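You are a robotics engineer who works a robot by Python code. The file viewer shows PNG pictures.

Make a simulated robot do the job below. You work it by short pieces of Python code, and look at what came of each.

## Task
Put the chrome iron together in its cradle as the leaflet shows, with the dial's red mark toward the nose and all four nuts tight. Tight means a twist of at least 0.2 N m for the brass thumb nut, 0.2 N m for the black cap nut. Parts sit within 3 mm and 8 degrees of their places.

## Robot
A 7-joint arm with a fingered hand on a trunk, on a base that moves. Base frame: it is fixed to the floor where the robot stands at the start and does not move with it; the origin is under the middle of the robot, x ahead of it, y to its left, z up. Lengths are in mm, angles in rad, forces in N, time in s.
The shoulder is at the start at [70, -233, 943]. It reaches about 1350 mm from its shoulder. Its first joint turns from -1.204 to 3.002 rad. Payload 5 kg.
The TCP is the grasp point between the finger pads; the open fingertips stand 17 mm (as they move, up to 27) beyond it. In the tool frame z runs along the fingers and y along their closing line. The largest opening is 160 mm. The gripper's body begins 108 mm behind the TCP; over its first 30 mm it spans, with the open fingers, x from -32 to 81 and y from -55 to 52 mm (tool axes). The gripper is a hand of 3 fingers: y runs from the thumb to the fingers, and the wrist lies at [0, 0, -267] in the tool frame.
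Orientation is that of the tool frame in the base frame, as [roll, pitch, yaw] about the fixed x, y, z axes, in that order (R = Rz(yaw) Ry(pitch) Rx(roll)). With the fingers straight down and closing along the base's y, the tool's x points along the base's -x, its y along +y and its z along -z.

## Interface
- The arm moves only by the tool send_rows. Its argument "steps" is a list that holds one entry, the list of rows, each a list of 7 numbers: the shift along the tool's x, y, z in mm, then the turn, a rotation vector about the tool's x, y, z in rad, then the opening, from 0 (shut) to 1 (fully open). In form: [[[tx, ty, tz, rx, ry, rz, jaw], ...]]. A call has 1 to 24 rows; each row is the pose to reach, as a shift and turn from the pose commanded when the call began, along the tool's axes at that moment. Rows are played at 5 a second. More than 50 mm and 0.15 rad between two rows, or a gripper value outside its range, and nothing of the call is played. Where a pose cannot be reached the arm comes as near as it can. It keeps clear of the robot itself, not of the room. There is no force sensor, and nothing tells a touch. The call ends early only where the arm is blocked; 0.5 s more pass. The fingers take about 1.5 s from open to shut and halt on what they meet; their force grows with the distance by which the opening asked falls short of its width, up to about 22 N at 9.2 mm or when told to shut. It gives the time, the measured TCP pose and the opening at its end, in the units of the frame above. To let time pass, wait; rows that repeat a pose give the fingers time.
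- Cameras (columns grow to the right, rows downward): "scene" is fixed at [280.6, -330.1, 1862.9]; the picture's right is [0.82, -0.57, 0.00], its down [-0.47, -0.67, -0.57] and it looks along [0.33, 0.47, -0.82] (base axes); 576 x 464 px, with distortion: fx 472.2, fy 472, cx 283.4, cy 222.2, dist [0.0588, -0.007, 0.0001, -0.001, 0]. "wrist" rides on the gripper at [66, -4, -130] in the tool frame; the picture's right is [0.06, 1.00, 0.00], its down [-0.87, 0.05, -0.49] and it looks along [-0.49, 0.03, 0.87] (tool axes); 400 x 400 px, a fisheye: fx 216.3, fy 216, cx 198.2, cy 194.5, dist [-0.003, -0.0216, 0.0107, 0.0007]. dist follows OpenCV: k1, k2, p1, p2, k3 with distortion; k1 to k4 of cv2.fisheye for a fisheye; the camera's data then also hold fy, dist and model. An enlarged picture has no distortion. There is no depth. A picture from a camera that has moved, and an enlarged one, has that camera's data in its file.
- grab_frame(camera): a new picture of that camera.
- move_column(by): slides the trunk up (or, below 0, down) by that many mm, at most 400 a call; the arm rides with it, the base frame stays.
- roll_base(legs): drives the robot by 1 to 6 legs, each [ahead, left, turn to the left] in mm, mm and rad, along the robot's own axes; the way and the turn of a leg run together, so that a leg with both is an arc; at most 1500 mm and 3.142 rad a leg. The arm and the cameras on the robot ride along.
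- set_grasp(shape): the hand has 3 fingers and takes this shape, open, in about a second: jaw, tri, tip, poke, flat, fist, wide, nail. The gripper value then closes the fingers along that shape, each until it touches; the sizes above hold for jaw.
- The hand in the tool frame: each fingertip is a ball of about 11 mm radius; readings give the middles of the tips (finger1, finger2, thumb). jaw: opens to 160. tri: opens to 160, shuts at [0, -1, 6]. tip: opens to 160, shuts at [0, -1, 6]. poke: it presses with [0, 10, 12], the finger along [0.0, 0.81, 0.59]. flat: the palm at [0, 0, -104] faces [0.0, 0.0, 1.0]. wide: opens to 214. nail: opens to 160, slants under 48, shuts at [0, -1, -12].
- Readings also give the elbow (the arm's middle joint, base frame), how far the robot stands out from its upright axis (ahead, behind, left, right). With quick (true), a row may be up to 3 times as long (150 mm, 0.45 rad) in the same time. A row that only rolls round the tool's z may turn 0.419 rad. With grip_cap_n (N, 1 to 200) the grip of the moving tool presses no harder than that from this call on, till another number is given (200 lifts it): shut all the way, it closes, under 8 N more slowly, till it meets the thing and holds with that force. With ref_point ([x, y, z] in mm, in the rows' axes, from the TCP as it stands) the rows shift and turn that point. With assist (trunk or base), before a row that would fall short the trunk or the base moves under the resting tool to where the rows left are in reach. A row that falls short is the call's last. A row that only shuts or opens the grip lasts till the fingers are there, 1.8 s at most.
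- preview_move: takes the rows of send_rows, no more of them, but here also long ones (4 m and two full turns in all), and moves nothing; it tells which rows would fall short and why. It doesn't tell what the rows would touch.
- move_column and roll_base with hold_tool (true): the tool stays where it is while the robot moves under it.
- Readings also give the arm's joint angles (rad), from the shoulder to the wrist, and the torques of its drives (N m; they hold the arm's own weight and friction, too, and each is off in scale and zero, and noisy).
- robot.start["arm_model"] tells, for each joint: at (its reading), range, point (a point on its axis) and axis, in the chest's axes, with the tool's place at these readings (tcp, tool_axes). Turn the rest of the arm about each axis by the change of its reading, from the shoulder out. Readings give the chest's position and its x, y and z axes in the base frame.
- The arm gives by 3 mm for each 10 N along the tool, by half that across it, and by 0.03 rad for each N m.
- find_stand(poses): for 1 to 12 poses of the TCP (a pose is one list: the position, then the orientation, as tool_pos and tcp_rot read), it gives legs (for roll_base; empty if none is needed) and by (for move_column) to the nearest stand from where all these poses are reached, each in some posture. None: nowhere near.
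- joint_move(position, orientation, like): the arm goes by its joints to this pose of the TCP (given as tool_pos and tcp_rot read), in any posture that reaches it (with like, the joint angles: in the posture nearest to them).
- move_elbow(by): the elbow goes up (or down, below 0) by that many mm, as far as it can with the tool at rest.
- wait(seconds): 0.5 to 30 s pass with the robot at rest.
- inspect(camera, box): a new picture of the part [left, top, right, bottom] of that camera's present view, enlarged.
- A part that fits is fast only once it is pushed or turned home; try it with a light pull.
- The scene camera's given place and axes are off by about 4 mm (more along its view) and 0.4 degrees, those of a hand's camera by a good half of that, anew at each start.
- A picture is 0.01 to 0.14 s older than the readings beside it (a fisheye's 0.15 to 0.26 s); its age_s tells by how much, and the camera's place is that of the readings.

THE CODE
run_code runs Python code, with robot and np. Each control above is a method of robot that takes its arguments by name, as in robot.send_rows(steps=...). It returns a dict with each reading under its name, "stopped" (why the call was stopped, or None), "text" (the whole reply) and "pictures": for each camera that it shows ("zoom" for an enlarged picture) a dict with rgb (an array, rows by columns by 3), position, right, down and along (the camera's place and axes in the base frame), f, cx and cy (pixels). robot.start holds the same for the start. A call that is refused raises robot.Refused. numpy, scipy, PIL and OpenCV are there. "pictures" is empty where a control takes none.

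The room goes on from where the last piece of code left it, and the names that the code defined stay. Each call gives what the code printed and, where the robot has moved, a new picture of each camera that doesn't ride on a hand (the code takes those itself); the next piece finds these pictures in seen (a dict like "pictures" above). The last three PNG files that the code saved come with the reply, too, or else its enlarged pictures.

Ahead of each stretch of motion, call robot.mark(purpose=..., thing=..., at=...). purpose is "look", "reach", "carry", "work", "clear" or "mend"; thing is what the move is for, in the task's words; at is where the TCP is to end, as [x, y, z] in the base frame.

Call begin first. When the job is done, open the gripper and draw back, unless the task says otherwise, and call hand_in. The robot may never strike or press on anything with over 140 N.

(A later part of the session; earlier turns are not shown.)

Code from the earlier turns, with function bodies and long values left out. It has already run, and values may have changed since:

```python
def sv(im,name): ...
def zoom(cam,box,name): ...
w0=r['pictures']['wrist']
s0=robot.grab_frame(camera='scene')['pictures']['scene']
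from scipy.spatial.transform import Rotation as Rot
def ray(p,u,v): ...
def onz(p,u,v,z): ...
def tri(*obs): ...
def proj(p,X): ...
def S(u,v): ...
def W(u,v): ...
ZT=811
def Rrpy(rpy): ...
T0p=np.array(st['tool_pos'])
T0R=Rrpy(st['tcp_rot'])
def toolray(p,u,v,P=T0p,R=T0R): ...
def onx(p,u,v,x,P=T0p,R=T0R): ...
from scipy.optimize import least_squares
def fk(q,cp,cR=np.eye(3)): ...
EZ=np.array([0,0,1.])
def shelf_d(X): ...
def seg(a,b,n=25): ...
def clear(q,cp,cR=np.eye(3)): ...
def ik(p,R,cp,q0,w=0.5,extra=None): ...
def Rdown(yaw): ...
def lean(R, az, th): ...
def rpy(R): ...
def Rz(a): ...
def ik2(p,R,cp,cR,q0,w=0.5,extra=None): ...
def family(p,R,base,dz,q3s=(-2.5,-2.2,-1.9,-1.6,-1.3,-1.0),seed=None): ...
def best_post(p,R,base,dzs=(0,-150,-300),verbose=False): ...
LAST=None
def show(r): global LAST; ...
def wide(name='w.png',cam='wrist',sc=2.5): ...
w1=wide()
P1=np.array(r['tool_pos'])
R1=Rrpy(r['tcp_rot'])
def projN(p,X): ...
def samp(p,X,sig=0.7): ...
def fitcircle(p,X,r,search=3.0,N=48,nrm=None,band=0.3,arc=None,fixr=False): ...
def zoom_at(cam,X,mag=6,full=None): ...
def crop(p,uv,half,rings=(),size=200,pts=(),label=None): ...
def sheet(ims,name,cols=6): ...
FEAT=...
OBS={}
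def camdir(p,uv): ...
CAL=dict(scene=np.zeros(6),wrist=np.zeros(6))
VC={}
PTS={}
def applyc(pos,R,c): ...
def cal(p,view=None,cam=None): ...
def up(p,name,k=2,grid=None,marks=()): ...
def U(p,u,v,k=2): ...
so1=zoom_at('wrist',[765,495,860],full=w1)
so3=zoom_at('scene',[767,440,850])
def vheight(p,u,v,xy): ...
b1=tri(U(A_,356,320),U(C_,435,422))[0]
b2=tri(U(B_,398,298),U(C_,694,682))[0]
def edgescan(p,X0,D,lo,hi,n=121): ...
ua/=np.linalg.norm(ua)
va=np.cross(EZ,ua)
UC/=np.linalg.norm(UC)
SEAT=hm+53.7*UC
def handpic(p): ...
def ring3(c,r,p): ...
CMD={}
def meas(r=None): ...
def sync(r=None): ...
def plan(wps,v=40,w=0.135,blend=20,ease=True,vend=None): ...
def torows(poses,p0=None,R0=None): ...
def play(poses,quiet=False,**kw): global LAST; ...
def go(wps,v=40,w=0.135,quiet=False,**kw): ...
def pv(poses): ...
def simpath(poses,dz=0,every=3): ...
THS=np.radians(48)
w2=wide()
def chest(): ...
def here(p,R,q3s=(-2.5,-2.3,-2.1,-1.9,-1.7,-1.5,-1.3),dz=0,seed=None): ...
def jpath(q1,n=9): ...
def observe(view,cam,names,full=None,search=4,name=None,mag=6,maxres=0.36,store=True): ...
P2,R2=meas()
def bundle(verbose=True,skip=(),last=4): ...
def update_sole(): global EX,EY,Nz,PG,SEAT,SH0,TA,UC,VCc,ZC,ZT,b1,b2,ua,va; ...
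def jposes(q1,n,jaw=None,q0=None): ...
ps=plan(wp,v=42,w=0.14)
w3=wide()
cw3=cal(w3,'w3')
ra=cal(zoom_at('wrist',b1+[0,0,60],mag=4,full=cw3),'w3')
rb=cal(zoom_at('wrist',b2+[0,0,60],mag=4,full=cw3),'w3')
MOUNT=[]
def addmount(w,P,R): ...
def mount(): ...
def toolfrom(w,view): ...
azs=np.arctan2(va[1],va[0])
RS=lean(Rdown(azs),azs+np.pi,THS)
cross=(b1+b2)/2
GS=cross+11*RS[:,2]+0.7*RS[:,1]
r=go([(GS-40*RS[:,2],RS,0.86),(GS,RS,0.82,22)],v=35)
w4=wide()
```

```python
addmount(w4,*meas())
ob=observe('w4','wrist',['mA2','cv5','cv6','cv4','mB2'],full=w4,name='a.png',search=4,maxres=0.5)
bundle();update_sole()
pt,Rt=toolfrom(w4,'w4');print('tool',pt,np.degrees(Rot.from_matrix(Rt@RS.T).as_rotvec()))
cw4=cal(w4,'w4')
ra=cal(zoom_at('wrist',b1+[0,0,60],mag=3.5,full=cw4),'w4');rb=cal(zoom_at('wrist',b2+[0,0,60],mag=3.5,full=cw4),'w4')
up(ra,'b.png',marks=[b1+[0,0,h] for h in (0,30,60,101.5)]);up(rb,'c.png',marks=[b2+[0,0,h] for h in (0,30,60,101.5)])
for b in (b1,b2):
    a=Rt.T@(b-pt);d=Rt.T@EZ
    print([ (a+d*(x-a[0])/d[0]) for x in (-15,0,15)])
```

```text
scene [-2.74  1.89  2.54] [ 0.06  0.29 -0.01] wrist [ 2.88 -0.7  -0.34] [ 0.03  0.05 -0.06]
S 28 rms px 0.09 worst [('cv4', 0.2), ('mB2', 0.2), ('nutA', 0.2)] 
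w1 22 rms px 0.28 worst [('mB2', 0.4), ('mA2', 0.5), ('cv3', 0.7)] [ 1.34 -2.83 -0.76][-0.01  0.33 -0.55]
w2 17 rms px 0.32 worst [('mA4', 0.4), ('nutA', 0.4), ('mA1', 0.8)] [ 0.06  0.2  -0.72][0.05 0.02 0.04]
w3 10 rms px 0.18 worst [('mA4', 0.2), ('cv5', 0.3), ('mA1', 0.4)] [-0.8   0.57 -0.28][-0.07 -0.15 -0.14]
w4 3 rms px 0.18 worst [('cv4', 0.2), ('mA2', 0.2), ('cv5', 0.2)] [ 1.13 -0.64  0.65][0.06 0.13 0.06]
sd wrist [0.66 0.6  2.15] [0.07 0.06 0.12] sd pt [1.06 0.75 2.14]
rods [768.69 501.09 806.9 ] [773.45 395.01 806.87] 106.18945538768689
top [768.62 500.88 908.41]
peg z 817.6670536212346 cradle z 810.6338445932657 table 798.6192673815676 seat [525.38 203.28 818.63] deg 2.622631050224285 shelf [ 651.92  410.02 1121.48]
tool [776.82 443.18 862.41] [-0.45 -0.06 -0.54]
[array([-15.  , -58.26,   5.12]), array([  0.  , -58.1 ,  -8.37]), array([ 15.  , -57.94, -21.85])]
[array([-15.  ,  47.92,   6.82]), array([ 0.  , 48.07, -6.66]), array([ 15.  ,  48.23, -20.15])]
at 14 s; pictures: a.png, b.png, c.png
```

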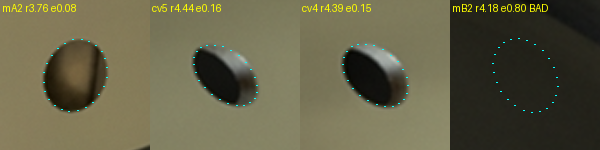

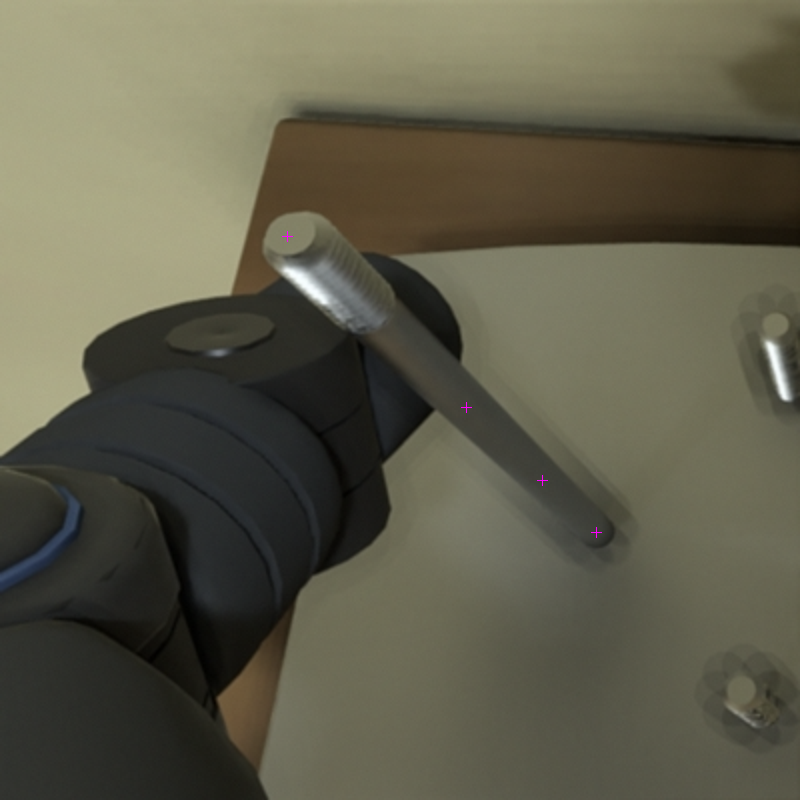

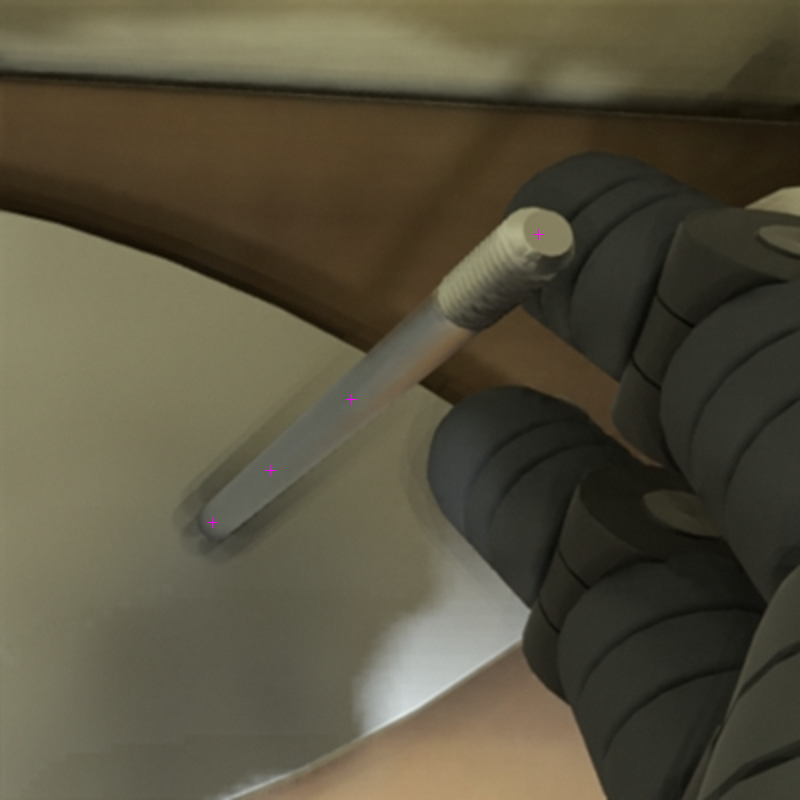

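```python
p1=CMD['p']+RS@np.array([0,-4.5,3.0])
r=play([(p1,CMD['R'],0.80),(p1,CMD['R'],0.76),(p1,CMD['R'],0.0)])
print(r['fingertips'],r['joint torques'])
w5=wide()
```

```text
t 16.9 pos [778.3, 449.1, 863.4] rot [3.133, -0.84, 0.04] open 99.0 stopped None
  q [ 2.62 -0.12 -1.57  1.7  -1.03  0.16 -1.68] elbow [281.6, 89.1, 1152.9] base [77.7, 393.2, -0.637] chest z 672.7 shelf: 159.0 113.0 113.0
  err [-4.   -1.83  0.77] [-0.32 -0.14 -0.49]
[[15.0, 52.1, 5.9], [-15.6, 65.2, 7.0], [-0.4, -61.2, 5.2]] [27.45, 21.74, 11.0, -15.98, 0.0, -1.11, -0.18]
at 17 s; pictures: scene, w.png
```

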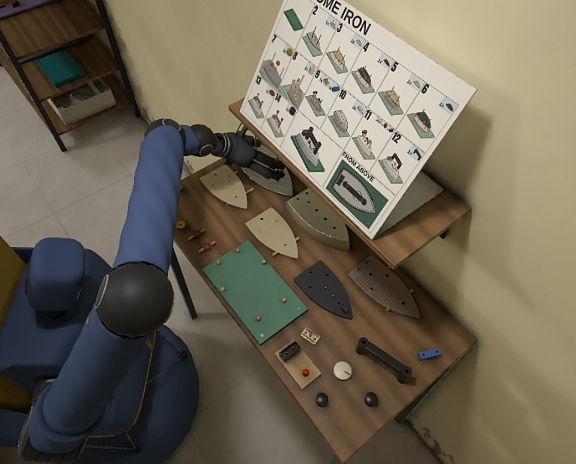

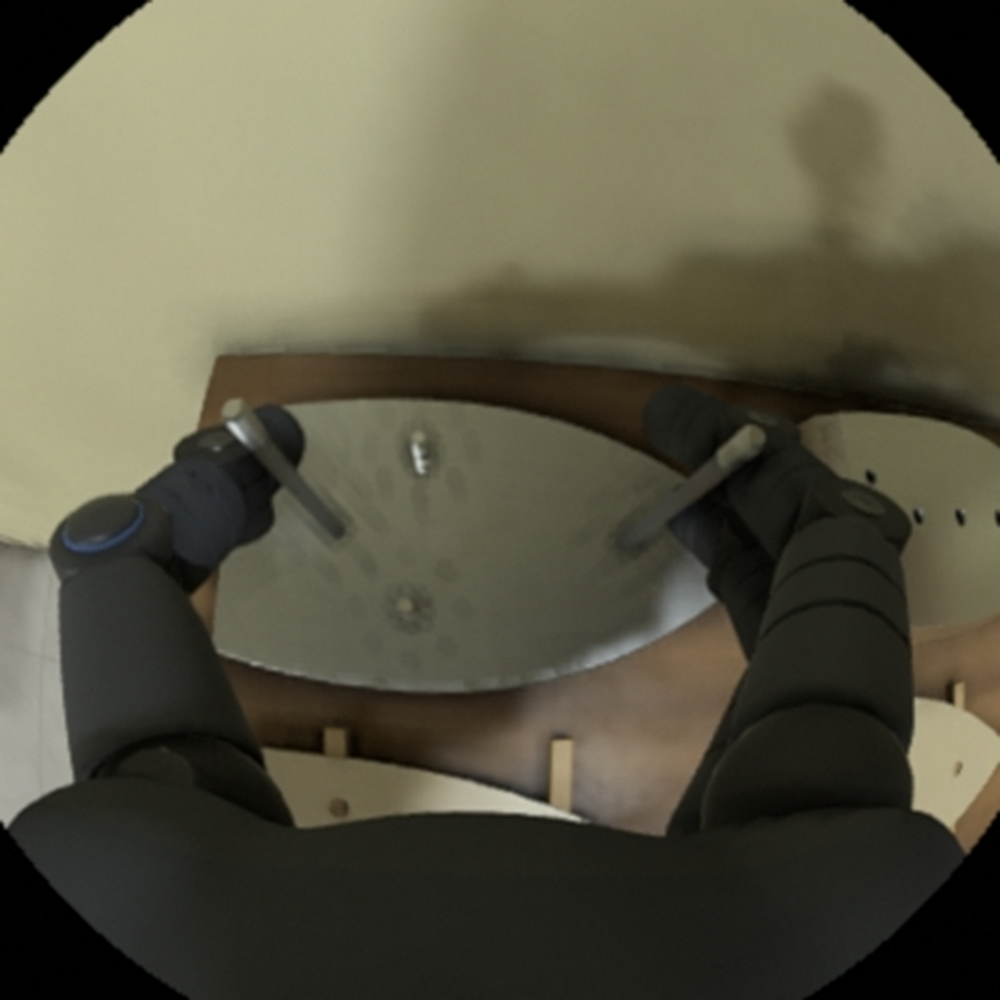

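```python
ZS=(b1[2]+b2[2])/2
def ironframe(o,u):
    u=np.array(u,float);u/=np.linalg.norm(u);return np.array(o,float),np.stack([u,np.cross(EZ,u),EZ],1)
oS,RSo=ironframe([b1[0],b1[1],ZS],ua)
SOLE={'R1':[0,0,101.5],'R2':[106.2,0,101.5],'SN':[29.7,-28,26],'SF':[29.7,28,26]}
ims=[]
for n,L in SOLE.items():
    X=oS+RSo@L;ob=[]
    for z in (cal(ra,'w4'),cal(rb,'w4'),cal(so3),cal(so1,'w1')):
        uv=projN(z,X)
        if not (5<uv[0]<z['rgb'].shape[1]-5 and 5<uv[1]<z['rgb'].shape[0]-5): continue
        if z['position'][2]>1300 and n[0]=='R': continue
        f=fitcircle(z,X,2.0,search=1.0,band=0.2);ob.append((z,*f['uv']))
        ims.append(crop(z,f['uv'],6/(np.linalg.norm(X-z['position'])/z['f']),[f['ring']],label='%s r%.2f'%(n,f['r'])))
    if len(ob)>1: T_=tri(*ob);print(n,RSo.T@(T_[0]-oS),T_[1])
    else: print(n,RSo.T@(vheight(*ob[0],X[:2])-oS))
sheet(ims,'a.png',5)
robot.mark(purpose='carry',thing='soleplate',at=[535,150,877])
p1=CMD['p'].copy()
r=go([(p1+[0,0,25],None,None,14),(p1+[-40,0,45],None,None,25)])
print(r['fingertips'],r['joint torques'])
w6=wide()
```

```text
R1 [  0.23   0.27 101.65]
R2 [106.4   -0.22 102.42]
SN [ 29.8  -27.89  25.2 ] [0.5, 0.25, 0.33]
SF [29.91 28.1  25.58] [0.38, 0.19, 0.23]
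t 18.4 pos [741.5, 451.5, 910.1] rot [3.132, -0.84, 0.043] open 95.4 stopped None
  q [ 2.67 -0.07 -1.51  1.71 -1.07  0.23 -1.68] elbow [244.3, 78.9, 1170.0] base [77.7, 393.2, -0.637] chest z 672.7 shelf: 198.0 123.0 107.0
  err [-0.8   0.57  2.47] [-0.36 -0.14 -0.36]
[[15.2, 49.9, 5.1], [-15.6, 65.2, 7.0], [0.1, -60.0, 3.7]] [26.5, 23.27, 11.32, -19.26, 0.26, -2.01, -0.2]
at 18 s; pictures: scene, a.png, w.png
```

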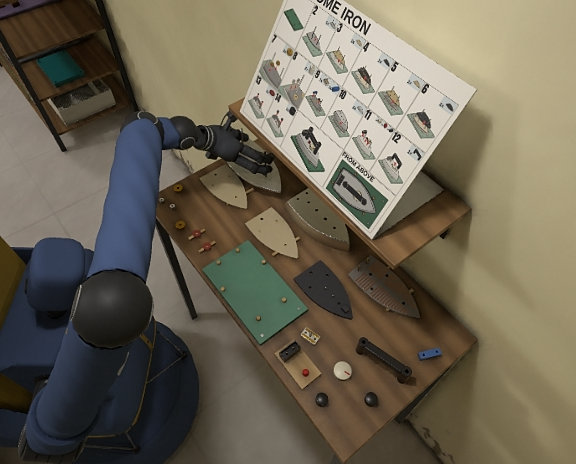

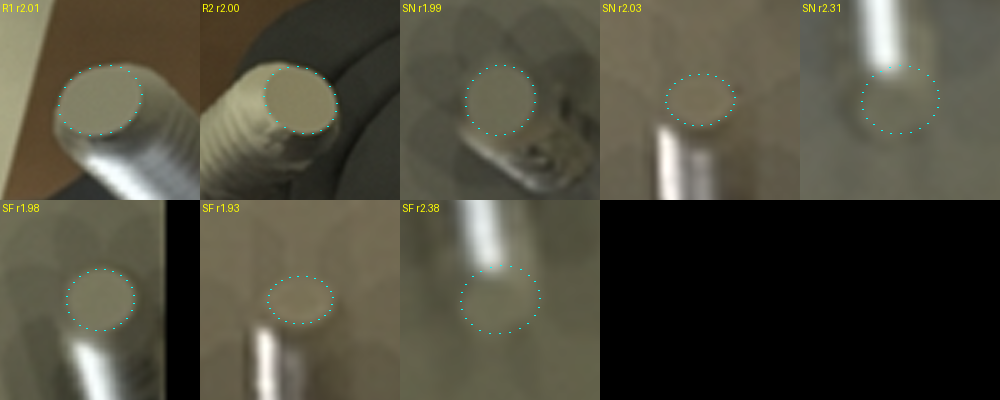

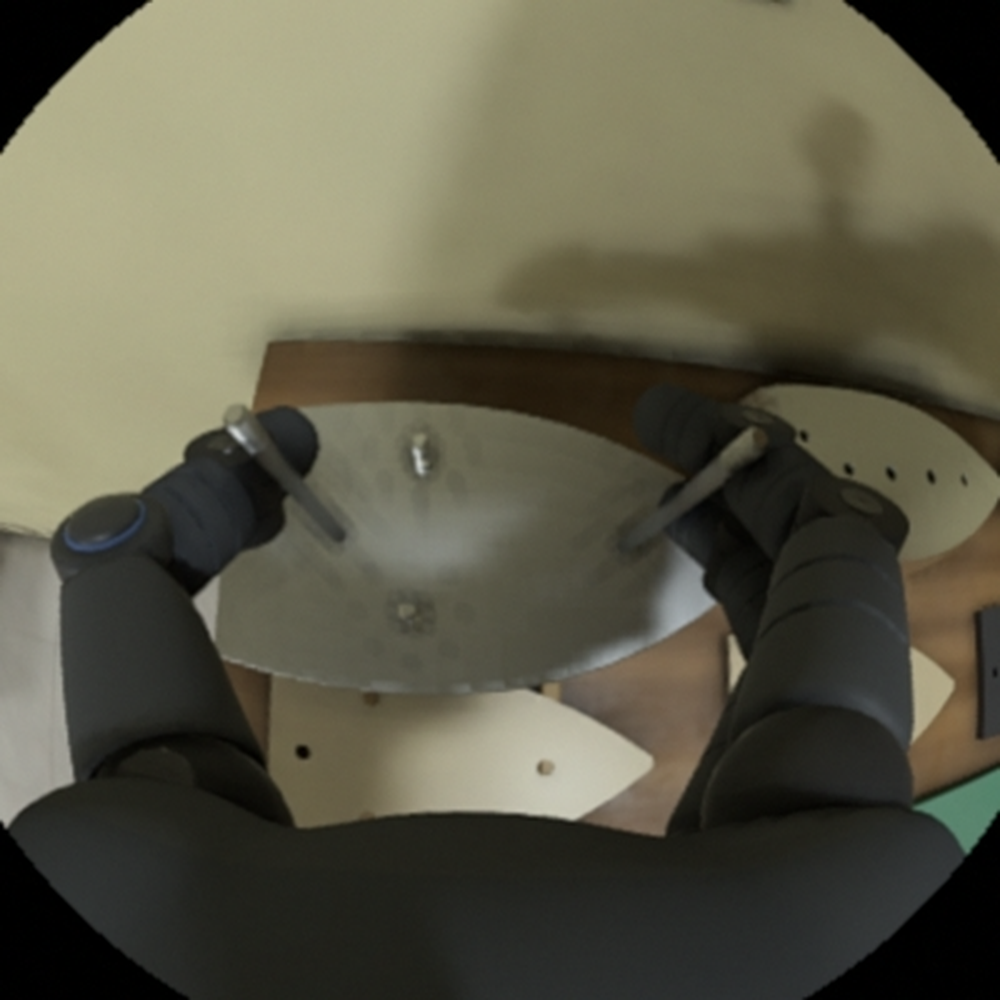

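```python
SOLE={'R1':([0,0,101.9],2.),'R2':([106.2,0,101.9],2.),'SN':([29.8,-28,25.6],2.),'SF':([29.8,28,25.6],2.)}
def partobs(model,pose,cam,view=None,full=None,search=2.5,names=None,maxres=0.6,ims=None,mag=6):
    o,R=pose;fc=cal(full or s0,view);out=[]
    for n in (names or model):
        L,r=model[n];X=o+R@np.array(L,float)
        z=cal(zoom_at(cam,X,mag=mag,full=fc),view)
        f=fitcircle(z,X,r,search=search,nrm=R[:,2],band=0.22)
        ok=f['res']<maxres and abs(f['r']-r)<max(0.45,0.08*r)
        if ok: out.append((n,np.array(L,float),z,f['uv']))
        if ims is not None:
            mmpp=np.linalg.norm(X-z['position'])/z['f']*max(1,1+np.sum(camdir(z,f['uv'])**2))**-.75
            ims.append(crop(z,f['uv'],max(r*2,6)/mmpp,[f['ring']],size=150,label='%s r%.2f e%.2f %s'%(n,f['r'],f['res'],'' if ok else 'BAD')))
    return out
def fitpose(obs,pose,sp=5.,sr=0.1,verbose=True,srz=None):
    o,R=pose;c=np.mean([b[1] for b in obs],0);srv=np.array([sr,sr,srz or max(sr,.1)])
    def un(x): 
        Rn=Rot.from_rotvec(x[3:]).as_matrix()@R;return o+R@c+x[:3]-Rn@c,Rn
    def f(x):
        on,Rn=un(x)
        e=[(projN(z,on+Rn@L)-uv)/(1+np.sum(camdir(z,uv)**2))**.5/(0.3 if z['position'][2]>1800 else 0.6) for n,L,z,uv in obs]
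        return np.r_[np.ravel(e),x[:3]/sp,x[3:]/srv]
    s=least_squares(f,np.zeros(6),x_scale=[1,1,1,.01,.01,.01]);on,Rn=un(s.x)
    if verbose:
        sd=np.sqrt(np.diag(np.linalg.inv(s.jac.T@s.jac)))
        print('fit n',len(obs),'res',np.linalg.norm(s.fun[:-6].reshape(-1,2),axis=1).round(1),'sd',sd[:3],np.degrees(sd[3:]))
    return on,Rn
def rel(pose,ref):
    return ref[1].T@(pose[0]-ref[0]),np.degrees(Rot.from_matrix(ref[1].T@pose[1]).as_rotvec())
def campose(w,view):
    c=cal(w,view);return np.array(c['position']),np.stack([c['right'],c['down'],c['along']],1)
def inv(T): return -T[1].T@T[0],T[1].T
def mul(A,B): return A[0]+A[1]@B[0],A[1]@B[1]
addmount(w5,[778.3,449.1,863.4],Rrpy([3.133,-0.84,0.04]));addmount(w6,*meas())
HC=mul(inv(campose(w5,None)),(oS,RSo))   # part in camera
ims=[];g=mul(campose(w6,None),HC)
ob=partobs(SOLE,g,'wrist',None,w6,search=3.5,ims=ims);sheet(ims,'a.png')
ps_=fitpose(ob,g);print(rel(ps_,(oS,RSo)))
HC=mul(inv(campose(w6,None)),ps_)
IRON=ironframe(SEAT,UC)
HT=mul(inv(meas()),ps_)  # part in tool
def tool_for(partpose,HT): return mul(partpose,inv(HT))
tp,tR=tool_for((IRON[0]+[0,0,16],IRON[1]),HT);print(tp)
ps=plan([([640,400,912],None),([560,250,912],tR),(tp+[0,0,12],None),(tp,None,None,15)],v=42)
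simpath(ps);_=pv(ps)
```

```text
fit n 2 res [0. 0.] sd [1.83 1.51 3.76] [2.69 4.01 4.05]
(array([ -3.53, -39.58,  45.92]), array([-0.14,  0.36,  0.49]))
[537.34 152.2  892.28]
0 [723. 441. 908.] [ 2.67 -0.04 -1.5   1.76 -1.07  0.23 -1.67] e0.0 210.0 133.0 113.0 [ 236.   61. 1172.]
3 [625. 372. 912.] [ 2.69  0.16 -1.44  1.99 -1.1   0.26 -1.61] e0.0 311.0 229.0 175.0 [ 161.  -21. 1178.]
6 [566. 261. 912.] [ 2.67  0.38 -1.44  2.15 -1.12  0.29 -1.67] e0.0 377.0 293.0 218.0 [  85. -119. 1151.]
9 [538. 153. 900.] [ 2.62  0.59 -1.48  2.24 -1.13  0.3  -1.81] e0.0 410.0 328.0 249.0 [  23. -204. 1098.]
10 [537. 152. 892.] [ 2.62  0.59 -1.48  2.25 -1.12  0.29 -1.8 ] e0.0 410.0 329.0 255.0 [  25. -206. 1096.]
preview: every row is in reach
fingertips at the last pose, as now bent (base frame): [[548.0, 105.0, 905.0], [530.0, 89.0, 881.0], [535.0, 214.0, 892.0]]
at 18 s; pictures: scene, a.png
```

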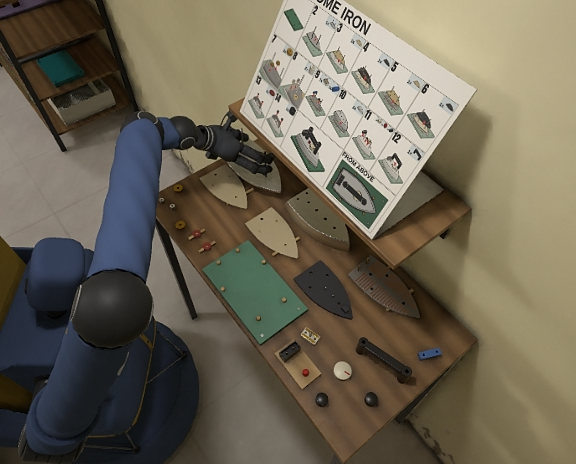

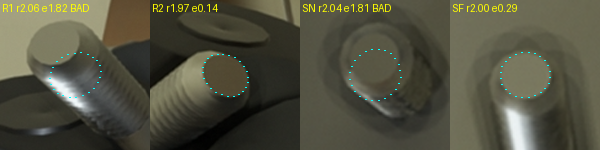

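```python
from scipy.ndimage import maximum_filter
_fit1=fitcircle
def fitcircle(p,X,r,search=3.0,N=48,nrm=None,band=0.3,arc=None,fixr=False,K=6):
    X=np.array(X,float)
    if search<=0: return _fit1(p,X,r,0,N,nrm,band,arc,fixr)
    n=np.array([0,0,1.]) if nrm is None else np.array(nrm,float)/np.linalg.norm(nrm)
    e1=np.cross([0,1,0],n);e1/=np.linalg.norm(e1);e2=np.cross(n,e1)
    an=np.linspace(0,2*np.pi,N,endpoint=False) if arc is None else np.linspace(arc[0],arc[1],N)
    D=np.cos(an)[:,None]*e1+np.sin(an)[:,None]*e2
    mmpp=np.linalg.norm(X-p['position'])/p['f']
    stp=max(min(r*0.08,0.4),search/22);g=np.arange(-search,search+1e-6,stp);G=np.stack(np.meshgrid(g,g),-1).reshape(-1,2)
    C=X+G[:,:1]*e1+G[:,1:]*e2;d=max(0.12*min(r,6),1.2*mmpp,stp*0.8)
    a=samp(p,C[:,None]+D*(r+d));b=samp(p,C[:,None]+D*(r-d));c=samp(p,C[:,None]+D*(r-2.5*d))
    sc=(np.log(2+np.linalg.norm(a-b,axis=-1)).mean(1)-0.4*np.log(2+np.linalg.norm(c-b,axis=-1)).mean(1)).reshape(len(g),len(g))
    pk=np.flatnonzero((sc==maximum_filter(sc,3)).ravel());pk=pk[np.argsort(-sc.ravel()[pk])][:K];best=None
    for k in pk:
        f=_fit1(p,C[k],r,0,N,nrm,band,arc,fixr);cost=f['res']+abs(f['r']-r)/max(r,3)*2+0.4*(sc.max()-sc.ravel()[k])
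        if best is None or cost<best[0]: best=(cost,f)
    return best[1]
ims=[];g=mul(campose(w6,None),HC)
ob=partobs(SOLE,g,'wrist',None,w6,search=3.0,ims=ims);sheet(ims,'a.png')
ps_=fitpose(ob,g);print(rel(ps_,(oS,RSo)))
HC=mul(inv(campose(w6,None)),ps_);HT=mul(inv(meas()),ps_)
```

```text
fit n 4 res [0.5 0.7 1.8 1.4] sd [0.05 0.04 0.09] [0.09 0.06 0.07]
(array([ -3.36, -39.8 ,  45.96]), array([-0.12,  0.14,  0.51]))
at 18 s; pictures: a.png
```

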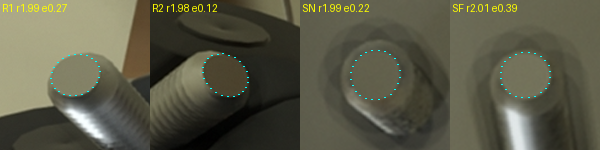

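```python
tp,tR=tool_for((IRON[0]+[0,0,15],IRON[1]),HT);print(tp)
# keep the estimate of the commanded pose; plan in it
ps=plan([([640,400,912],None),([560,250,912],tR),(tp+[0,0,12],None),(tp,None,None,12),(tp,None)],v=40)
r=play(ps+[ps[-1]])
w7=wide();addmount(w7,*meas())
sz=zoom_at('scene',[527,140,830],mag=4);up(sz,'a.png')
```

```text
[537.57 152.14 891.03]
t 21.7 pos [532.9, 153.5, 896.3] rot [3.128, -0.84, 0.031] open 95.3 stopped None
  q [ 2.63  0.58 -1.48  2.25 -1.13  0.3  -1.78] elbow [26.4, -202.9, 1103.5] base [77.7, 393.2, -0.637] chest z 672.0 shelf: 417.0 335.0 257.0
  err [-4.67  1.36  5.27] [-0.02  0.12 -0.4 ]
at 22 s; pictures: scene, w.png, a.png
```

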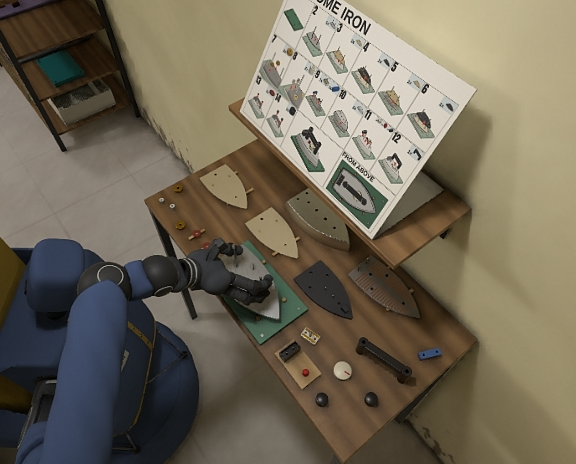

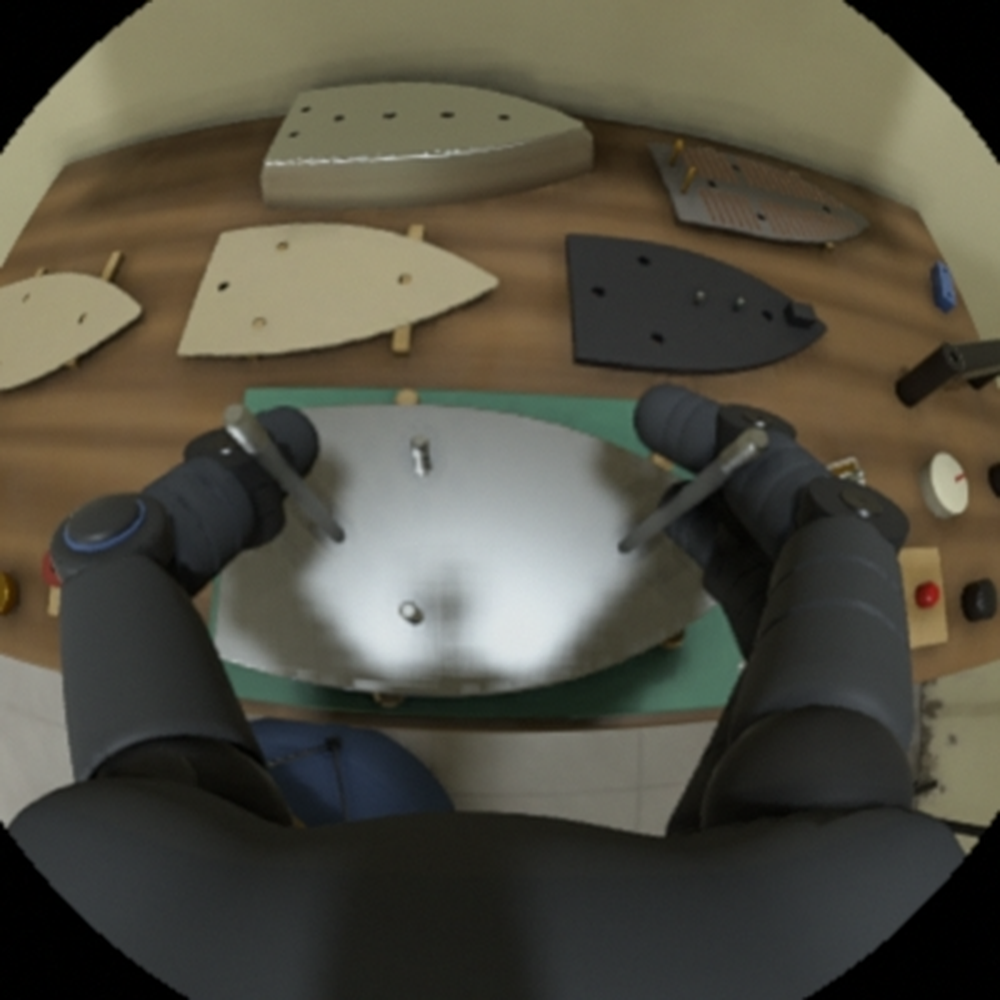

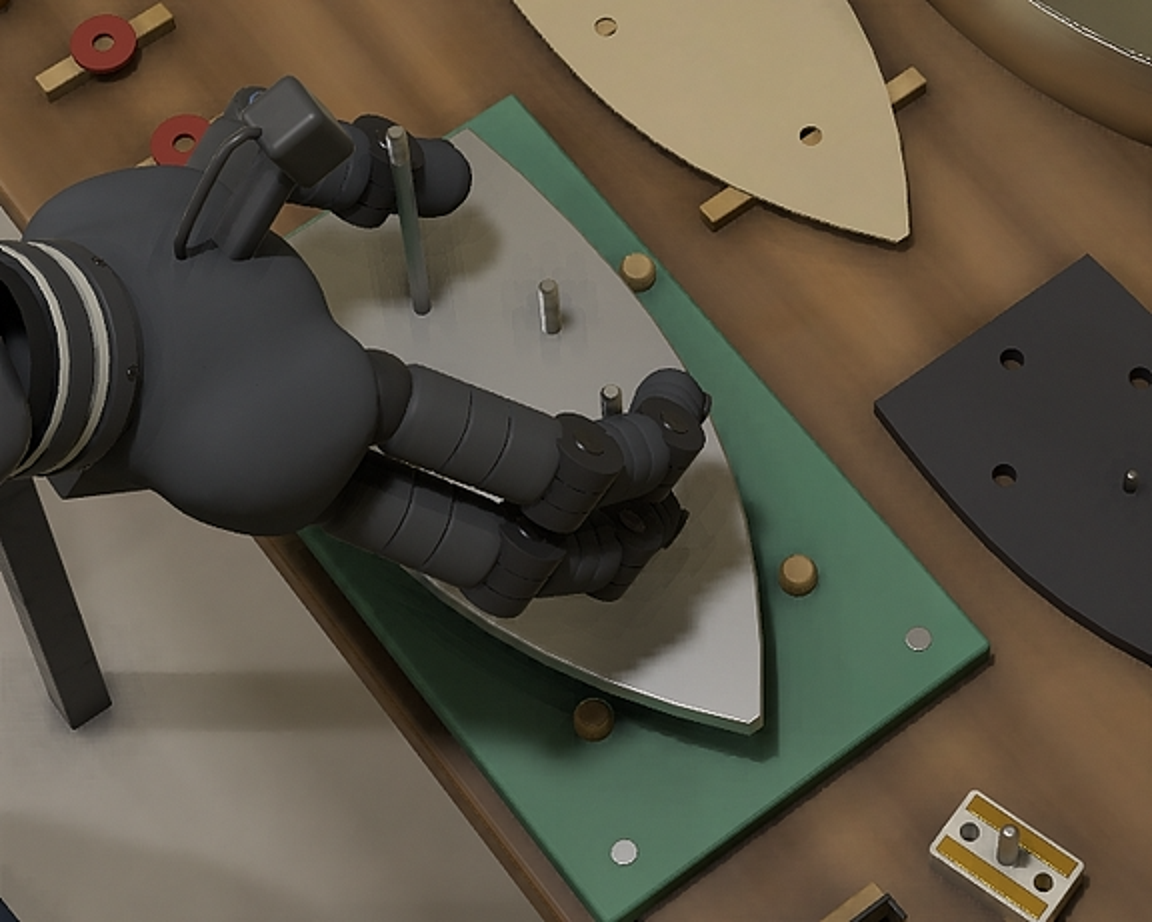

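```python
for n in ('el1','el2','el3','el4'):
    o=OBS['S'];pos,R=applyc(o['pos'],o['R'],CAL['scene']);d=R@np.r_[o['f'][n][0],1];PTS[n]=pos+d*(ZT+11-pos[2])/d[2];FEAT[n]=(PTS[n].copy(),3.8)
_=observe('w7','wrist',['mB1','mB2','mB3','mB4','mA4','pp1','pp2','pp3','pp4','cv3','cv4','cv5','cv6','el1','el3','el4'],full=w7,name='a.png',search=4,maxres=0.4)
bundle();update_sole();IRON=ironframe(SEAT,UC)
print(PTS['el1'],PTS['mB1'])
ims=[];g=mul(campose(w7,'w7'),HC)
ob=partobs(SOLE,g,'wrist','w7',w7,search=2.0,ims=ims)
ps_=fitpose(ob,g);print(rel(ps_,IRON))
ob2=partobs(SOLE,ps_,'scene',names=['R1','SF','R2'],search=1.5,ims=ims);sheet(ims,'b.png',7)
ps_=fitpose(ob+ob2,ps_);print(rel(ps_,IRON))
```

```text
scene [-1.02  2.37  3.26] [ 0.12  0.22 -0.18] wrist [ 2.26 -0.48 -0.79] [ 0.02  0.12 -0.21]
S 28 rms px 0.11 worst [('mA4', 0.2), ('pp3', 0.2), ('nutA', 0.2)] 
w2 17 rms px 0.33 worst [('mA4', 0.4), ('nutA', 0.5), ('mA1', 0.9)] [ 0.04  0.22 -0.77][0.04 0.02 0.05]
w3 10 rms px 0.20 worst [('mB1', 0.2), ('mA4', 0.2), ('mA1', 0.4)] [-0.41  0.26 -0.36][-0.05 -0.24 -0.15]
w4 3 rms px 0.12 worst [('cv4', 0.1), ('cv5', 0.1), ('mA2', 0.2)] [ 1.07 -0.88  0.59][0.06 0.1  0.03]
w7 16 rms px 0.24 worst [('pp3', 0.4), ('mB2', 0.4), ('mB1', 0.4)] [-0.34  0.53  0.1 ][-0.03  0.06 -0.  ]
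sd wrist [0.6  0.55 2.14] [0.06 0.06 0.1 ] sd pt [1.   0.62 2.07]
rods [768.36 501.44 807.89] [773.44 395.46 807.83] 106.10706419474474
top [768.29 501.25 909.27]
peg z 818.4408725870177 cradle z 811.5023570923757 table 799.534532225078 seat [526.14 202.97 819.5 ] deg 2.7946233979197808 shelf [ 651.66  409.99 1122.17]
[791.15  11.32 809.8 ] [660.85 309.77 809.2 ]
fit n 4 res [0.5 0.9 2.4 2. ] sd [0.05 0.04 0.09] [0.09 0.06 0.07]
(array([-3.21, -5.44, 19.26]), array([-0.05, -0.25, -0.44]))
fit n 7 res [3.3 1.3 2.2 2.4 0.7 4.5 2.7] sd [0.04 0.04 0.08] [0.06 0.05 0.05]
(array([-3.25, -5.54, 19.41]), array([-0.04, -0.3 , -0.45]))
at 22 s; pictures: a.png, b.png
```

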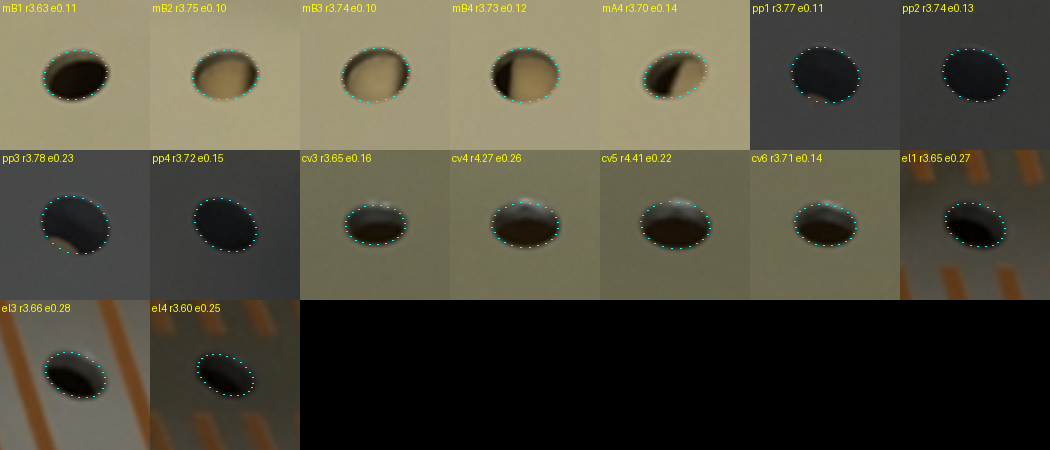

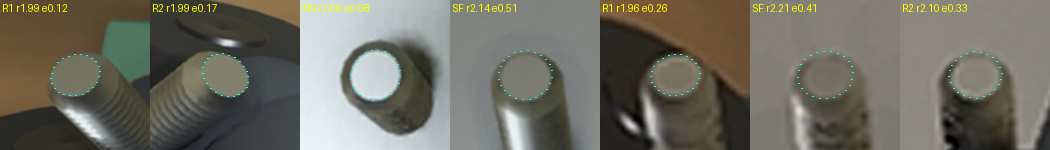

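```python
def delta(actual,target,rot=True):
    """new commanded pose that takes the held part from actual to target"""
    pm,Rm=meas()
    D=mul(target,inv(actual))
    if not rot: return CMD['p']+(target[0]-actual[0]),CMD['R']
    return CMD['p']+(D[0]+D[1]@pm-pm),D[1]@CMD['R']
def upz(T,h): return T[0]+[0,0,h],T[1]
def localize(w,view,names,search=3,name=None,maxres=0.4):
    ob=observe(view,'wrist',names,full=w,search=search,name=name,maxres=maxres)
    o=OBS[view];ns=list(o['f']);X=np.array([PTS[n] for n in ns]);m=np.array([o['f'][n][0] for n in ns]);f=np.array([o['f'][n][1] for n in ns])[:,None]/(1+(m**2).sum(1))[:,None]**.5
    def res(c):
        pos,R=applyc(*applyc(o['pos'],o['R'],c),CAL['wrist']);Y=(X-pos)@R
        return np.r_[((Y[:,:2]/Y[:,2:]-m)*f).ravel()/0.45,c/np.array([.8,.8,.8,.002,.002,.002])]
    s=least_squares(res,np.zeros(6),loss='soft_l1',f_scale=2.5,x_scale=[1,1,1,.003,.003,.003]);VC[view]=s.x
    sd=np.sqrt(np.diag(np.linalg.inv(s.jac.T@s.jac)))
    print('loc',view,len(ns),'res',(np.linalg.norm(s.fun[:-6].reshape(-1,2),axis=1)*.45).round(1),'corr',s.x[:3],np.degrees(s.x[3:]),'sd',sd[:3])
HC=mul(inv(campose(w7,'w7')),ps_)
tp,tR=delta(ps_,upz(IRON,10.5))
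r=play(plan([(tp,tR)],v=6)+[(tp,tR,0)])
w8=wide();addmount(w8,*meas())
localize(w8,'w8',['mB1','mB2','mB3','mB4','mA4','pp1','pp2','pp3','pp4','cv4','cv6'])
g=mul(campose(w8,'w8'),HC);ob=partobs(SOLE,g,'wrist','w8',w8,search=1.0)
ps_=fitpose(ob,g);print(rel(ps_,IRON))
```

```text
t 22.8 pos [540.5, 151.0, 884.5] rot [3.128, -0.843, 0.043] open 95.3 stopped None
  q [ 2.61  0.59 -1.48  2.26 -1.12  0.28 -1.79] elbow [27.1, -204.4, 1094.3] base [77.7, 393.2, -0.637] chest z 672.0 shelf: 411.0 331.0 260.0
  err [-3.14  2.04  2.65] [-0.32 -0.03 -0.16]
loc w8 11 res [0.  0.1 0.2 0.6 0.5 0.5 0.6 0.5 0.4 0.1 0.3] corr [-0.41  1.02 -1.1 ] [-0.05  0.21  0.34] sd [0.37 0.3  0.2 ]
fit n 4 res [0.4 0.8 2.2 1.9] sd [0.05 0.04 0.09] [0.09 0.06 0.07]
(array([ 0.2 ,  0.48, 10.29]), array([-0.02, -0.23, -0.29]))
at 23 s; pictures: scene, w.png
```

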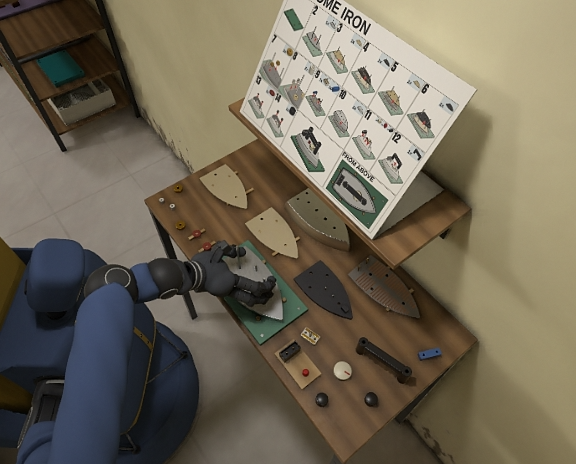

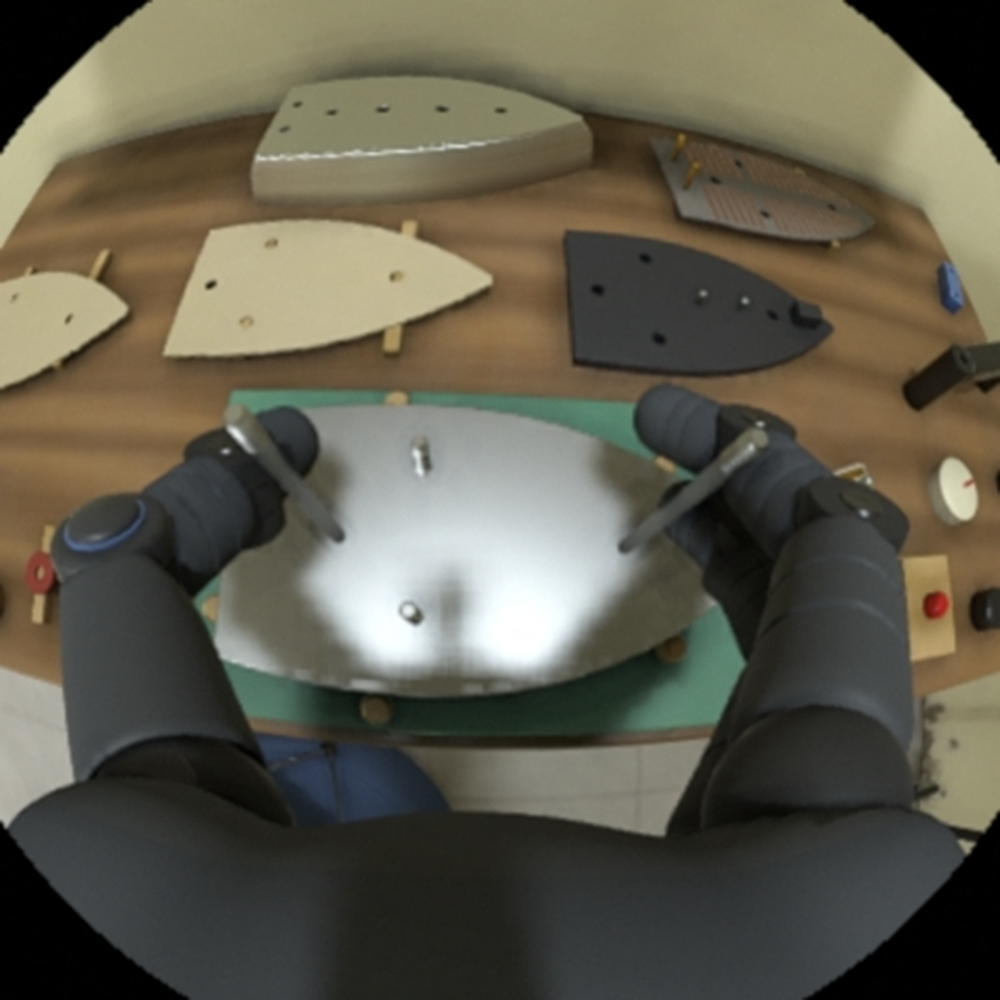

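```python
tp=CMD['p']+[0,0,-11.5]-0.2*IRON[1][:,0]-0.2*IRON[1][:,1]
r=play(plan([(tp,None)],v=5)+[(tp,CMD['R'],0)]);print(r['joint torques'])
w9=wide();addmount(w9,*meas())
localize(w9,'w9',['mB1','mB2','mB3','mB4','mA4','pp1','pp2','pp3','pp4','cv4','cv6'])
g=mul(campose(w9,'w9'),HC);ob=partobs(SOLE,g,'wrist','w9',w9,search=2.0)
ps_=fitpose(ob,g);print(rel(ps_,IRON))
```

```text
t 23.9 pos [538.8, 150.9, 874.6] rot [3.128, -0.843, 0.041] open 95.3 stopped None
  q [ 2.6   0.59 -1.48  2.28 -1.12  0.26 -1.78] elbow [31.2, -205.8, 1093.0] base [77.7, 393.2, -0.637] chest z 672.0 shelf: 411.0 334.0 269.0
  err [-4.63  1.75  4.25] [-0.32 -0.03 -0.28]
[25.41, -5.14, 12.36, -17.92, 0.94, -1.49, -0.2]
loc w9 11 res [0.2 0.1 0.  0.5 0.3 0.2 0.5 0.3 0.  0.1 0.2] corr [-0.43  0.87  0.25] [-0.04  0.16 -0.02] sd [0.33 0.28 0.19]
fit n 4 res [0.4 0.8 2.2 1.9] sd [0.05 0.04 0.09] [0.09 0.06 0.07]
(array([ 0.  , -0.49, -0.09]), array([ 0.08, -0.21,  0.02]))
at 24 s; pictures: scene, w.png
```

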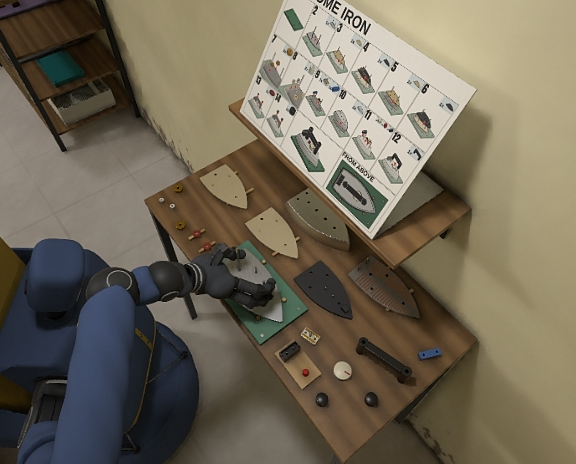

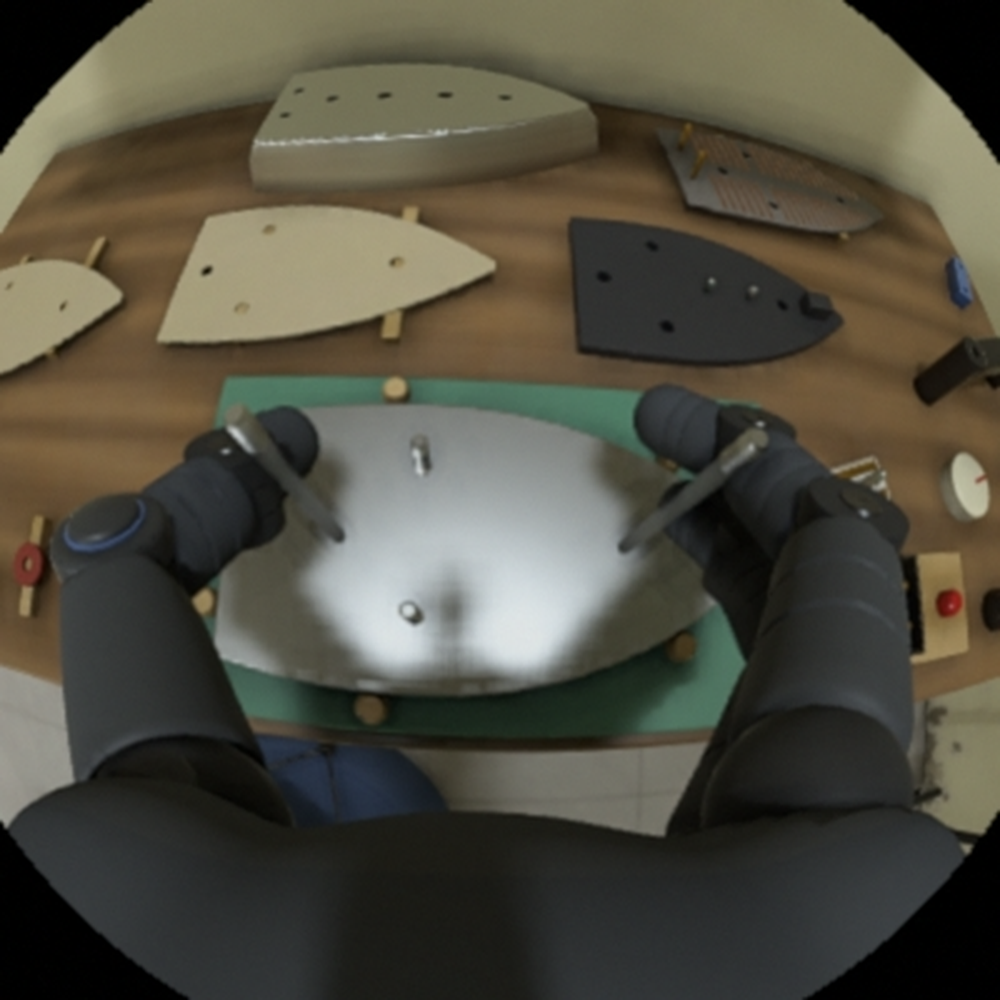

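```python
def tipfit(z,X,axis,ims=None,r=10.5,span=1.2):
    d=X-z['position'];d/=np.linalg.norm(d)
    e1=np.cross([0,1,0],d);e1/=np.linalg.norm(e1);e2=np.cross(d,e1)
    a0=np.arctan2(axis@e2,axis@e1)
    f=fitcircle(z,X,r,search=2.5,nrm=d,arc=(a0-span,a0+span),band=0.12)
    if ims is not None: ims.append(crop(z,f['uv'],22/(np.linalg.norm(X-z['position'])/z['f']),[f['ring']],size=260,pts=[projN(z,X)],label='r%.2f e%.2f'%(f['r'],f['res'])))
    return f
pt,Rt=toolfrom(w9,'w9');tips=np.array(LAST['fingertips']);ims=[]
for i,sg in ((2,1),(0,-1)):
    X=pt+Rt@tips[i];ax=Rt@np.array([0,0.5*sg,0.85]);ob=[]
    for cam,view,full in (('scene',None,s0),('wrist','w9',w9)):
        z=cal(zoom_at(cam,X,mag=6 if cam=='scene' else 5,full=cal(full,view)),view)
        f=tipfit(z,X,ax,ims,span=1.4);ob.append((z,*f['uv']))
    T_=tri(*ob);print(i,'reading',tips[i],'seen',Rt.T@(T_[0]-pt),T_[1])
sheet(ims,'a.png',4)
p_,R_,P_,A_=fk(np.array(LAST['joint angles']),*chest())
zz=cal(zoom_at('scene',(P_[5]+P_[4])/2,mag=4));up(zz,'b.png',marks=ring3(P_[5],42,zz)+ring3(P_[4],52,zz))
```

```text
2 reading [  0.1 -60.    3.7] seen [ -1.05 -60.97   6.09] [0.02, 0.02]
0 reading [15.2 49.9  5.1] seen [14.39 50.11  5.41] [0.29, 0.29]
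at 24 s; pictures: a.png, b.png
```

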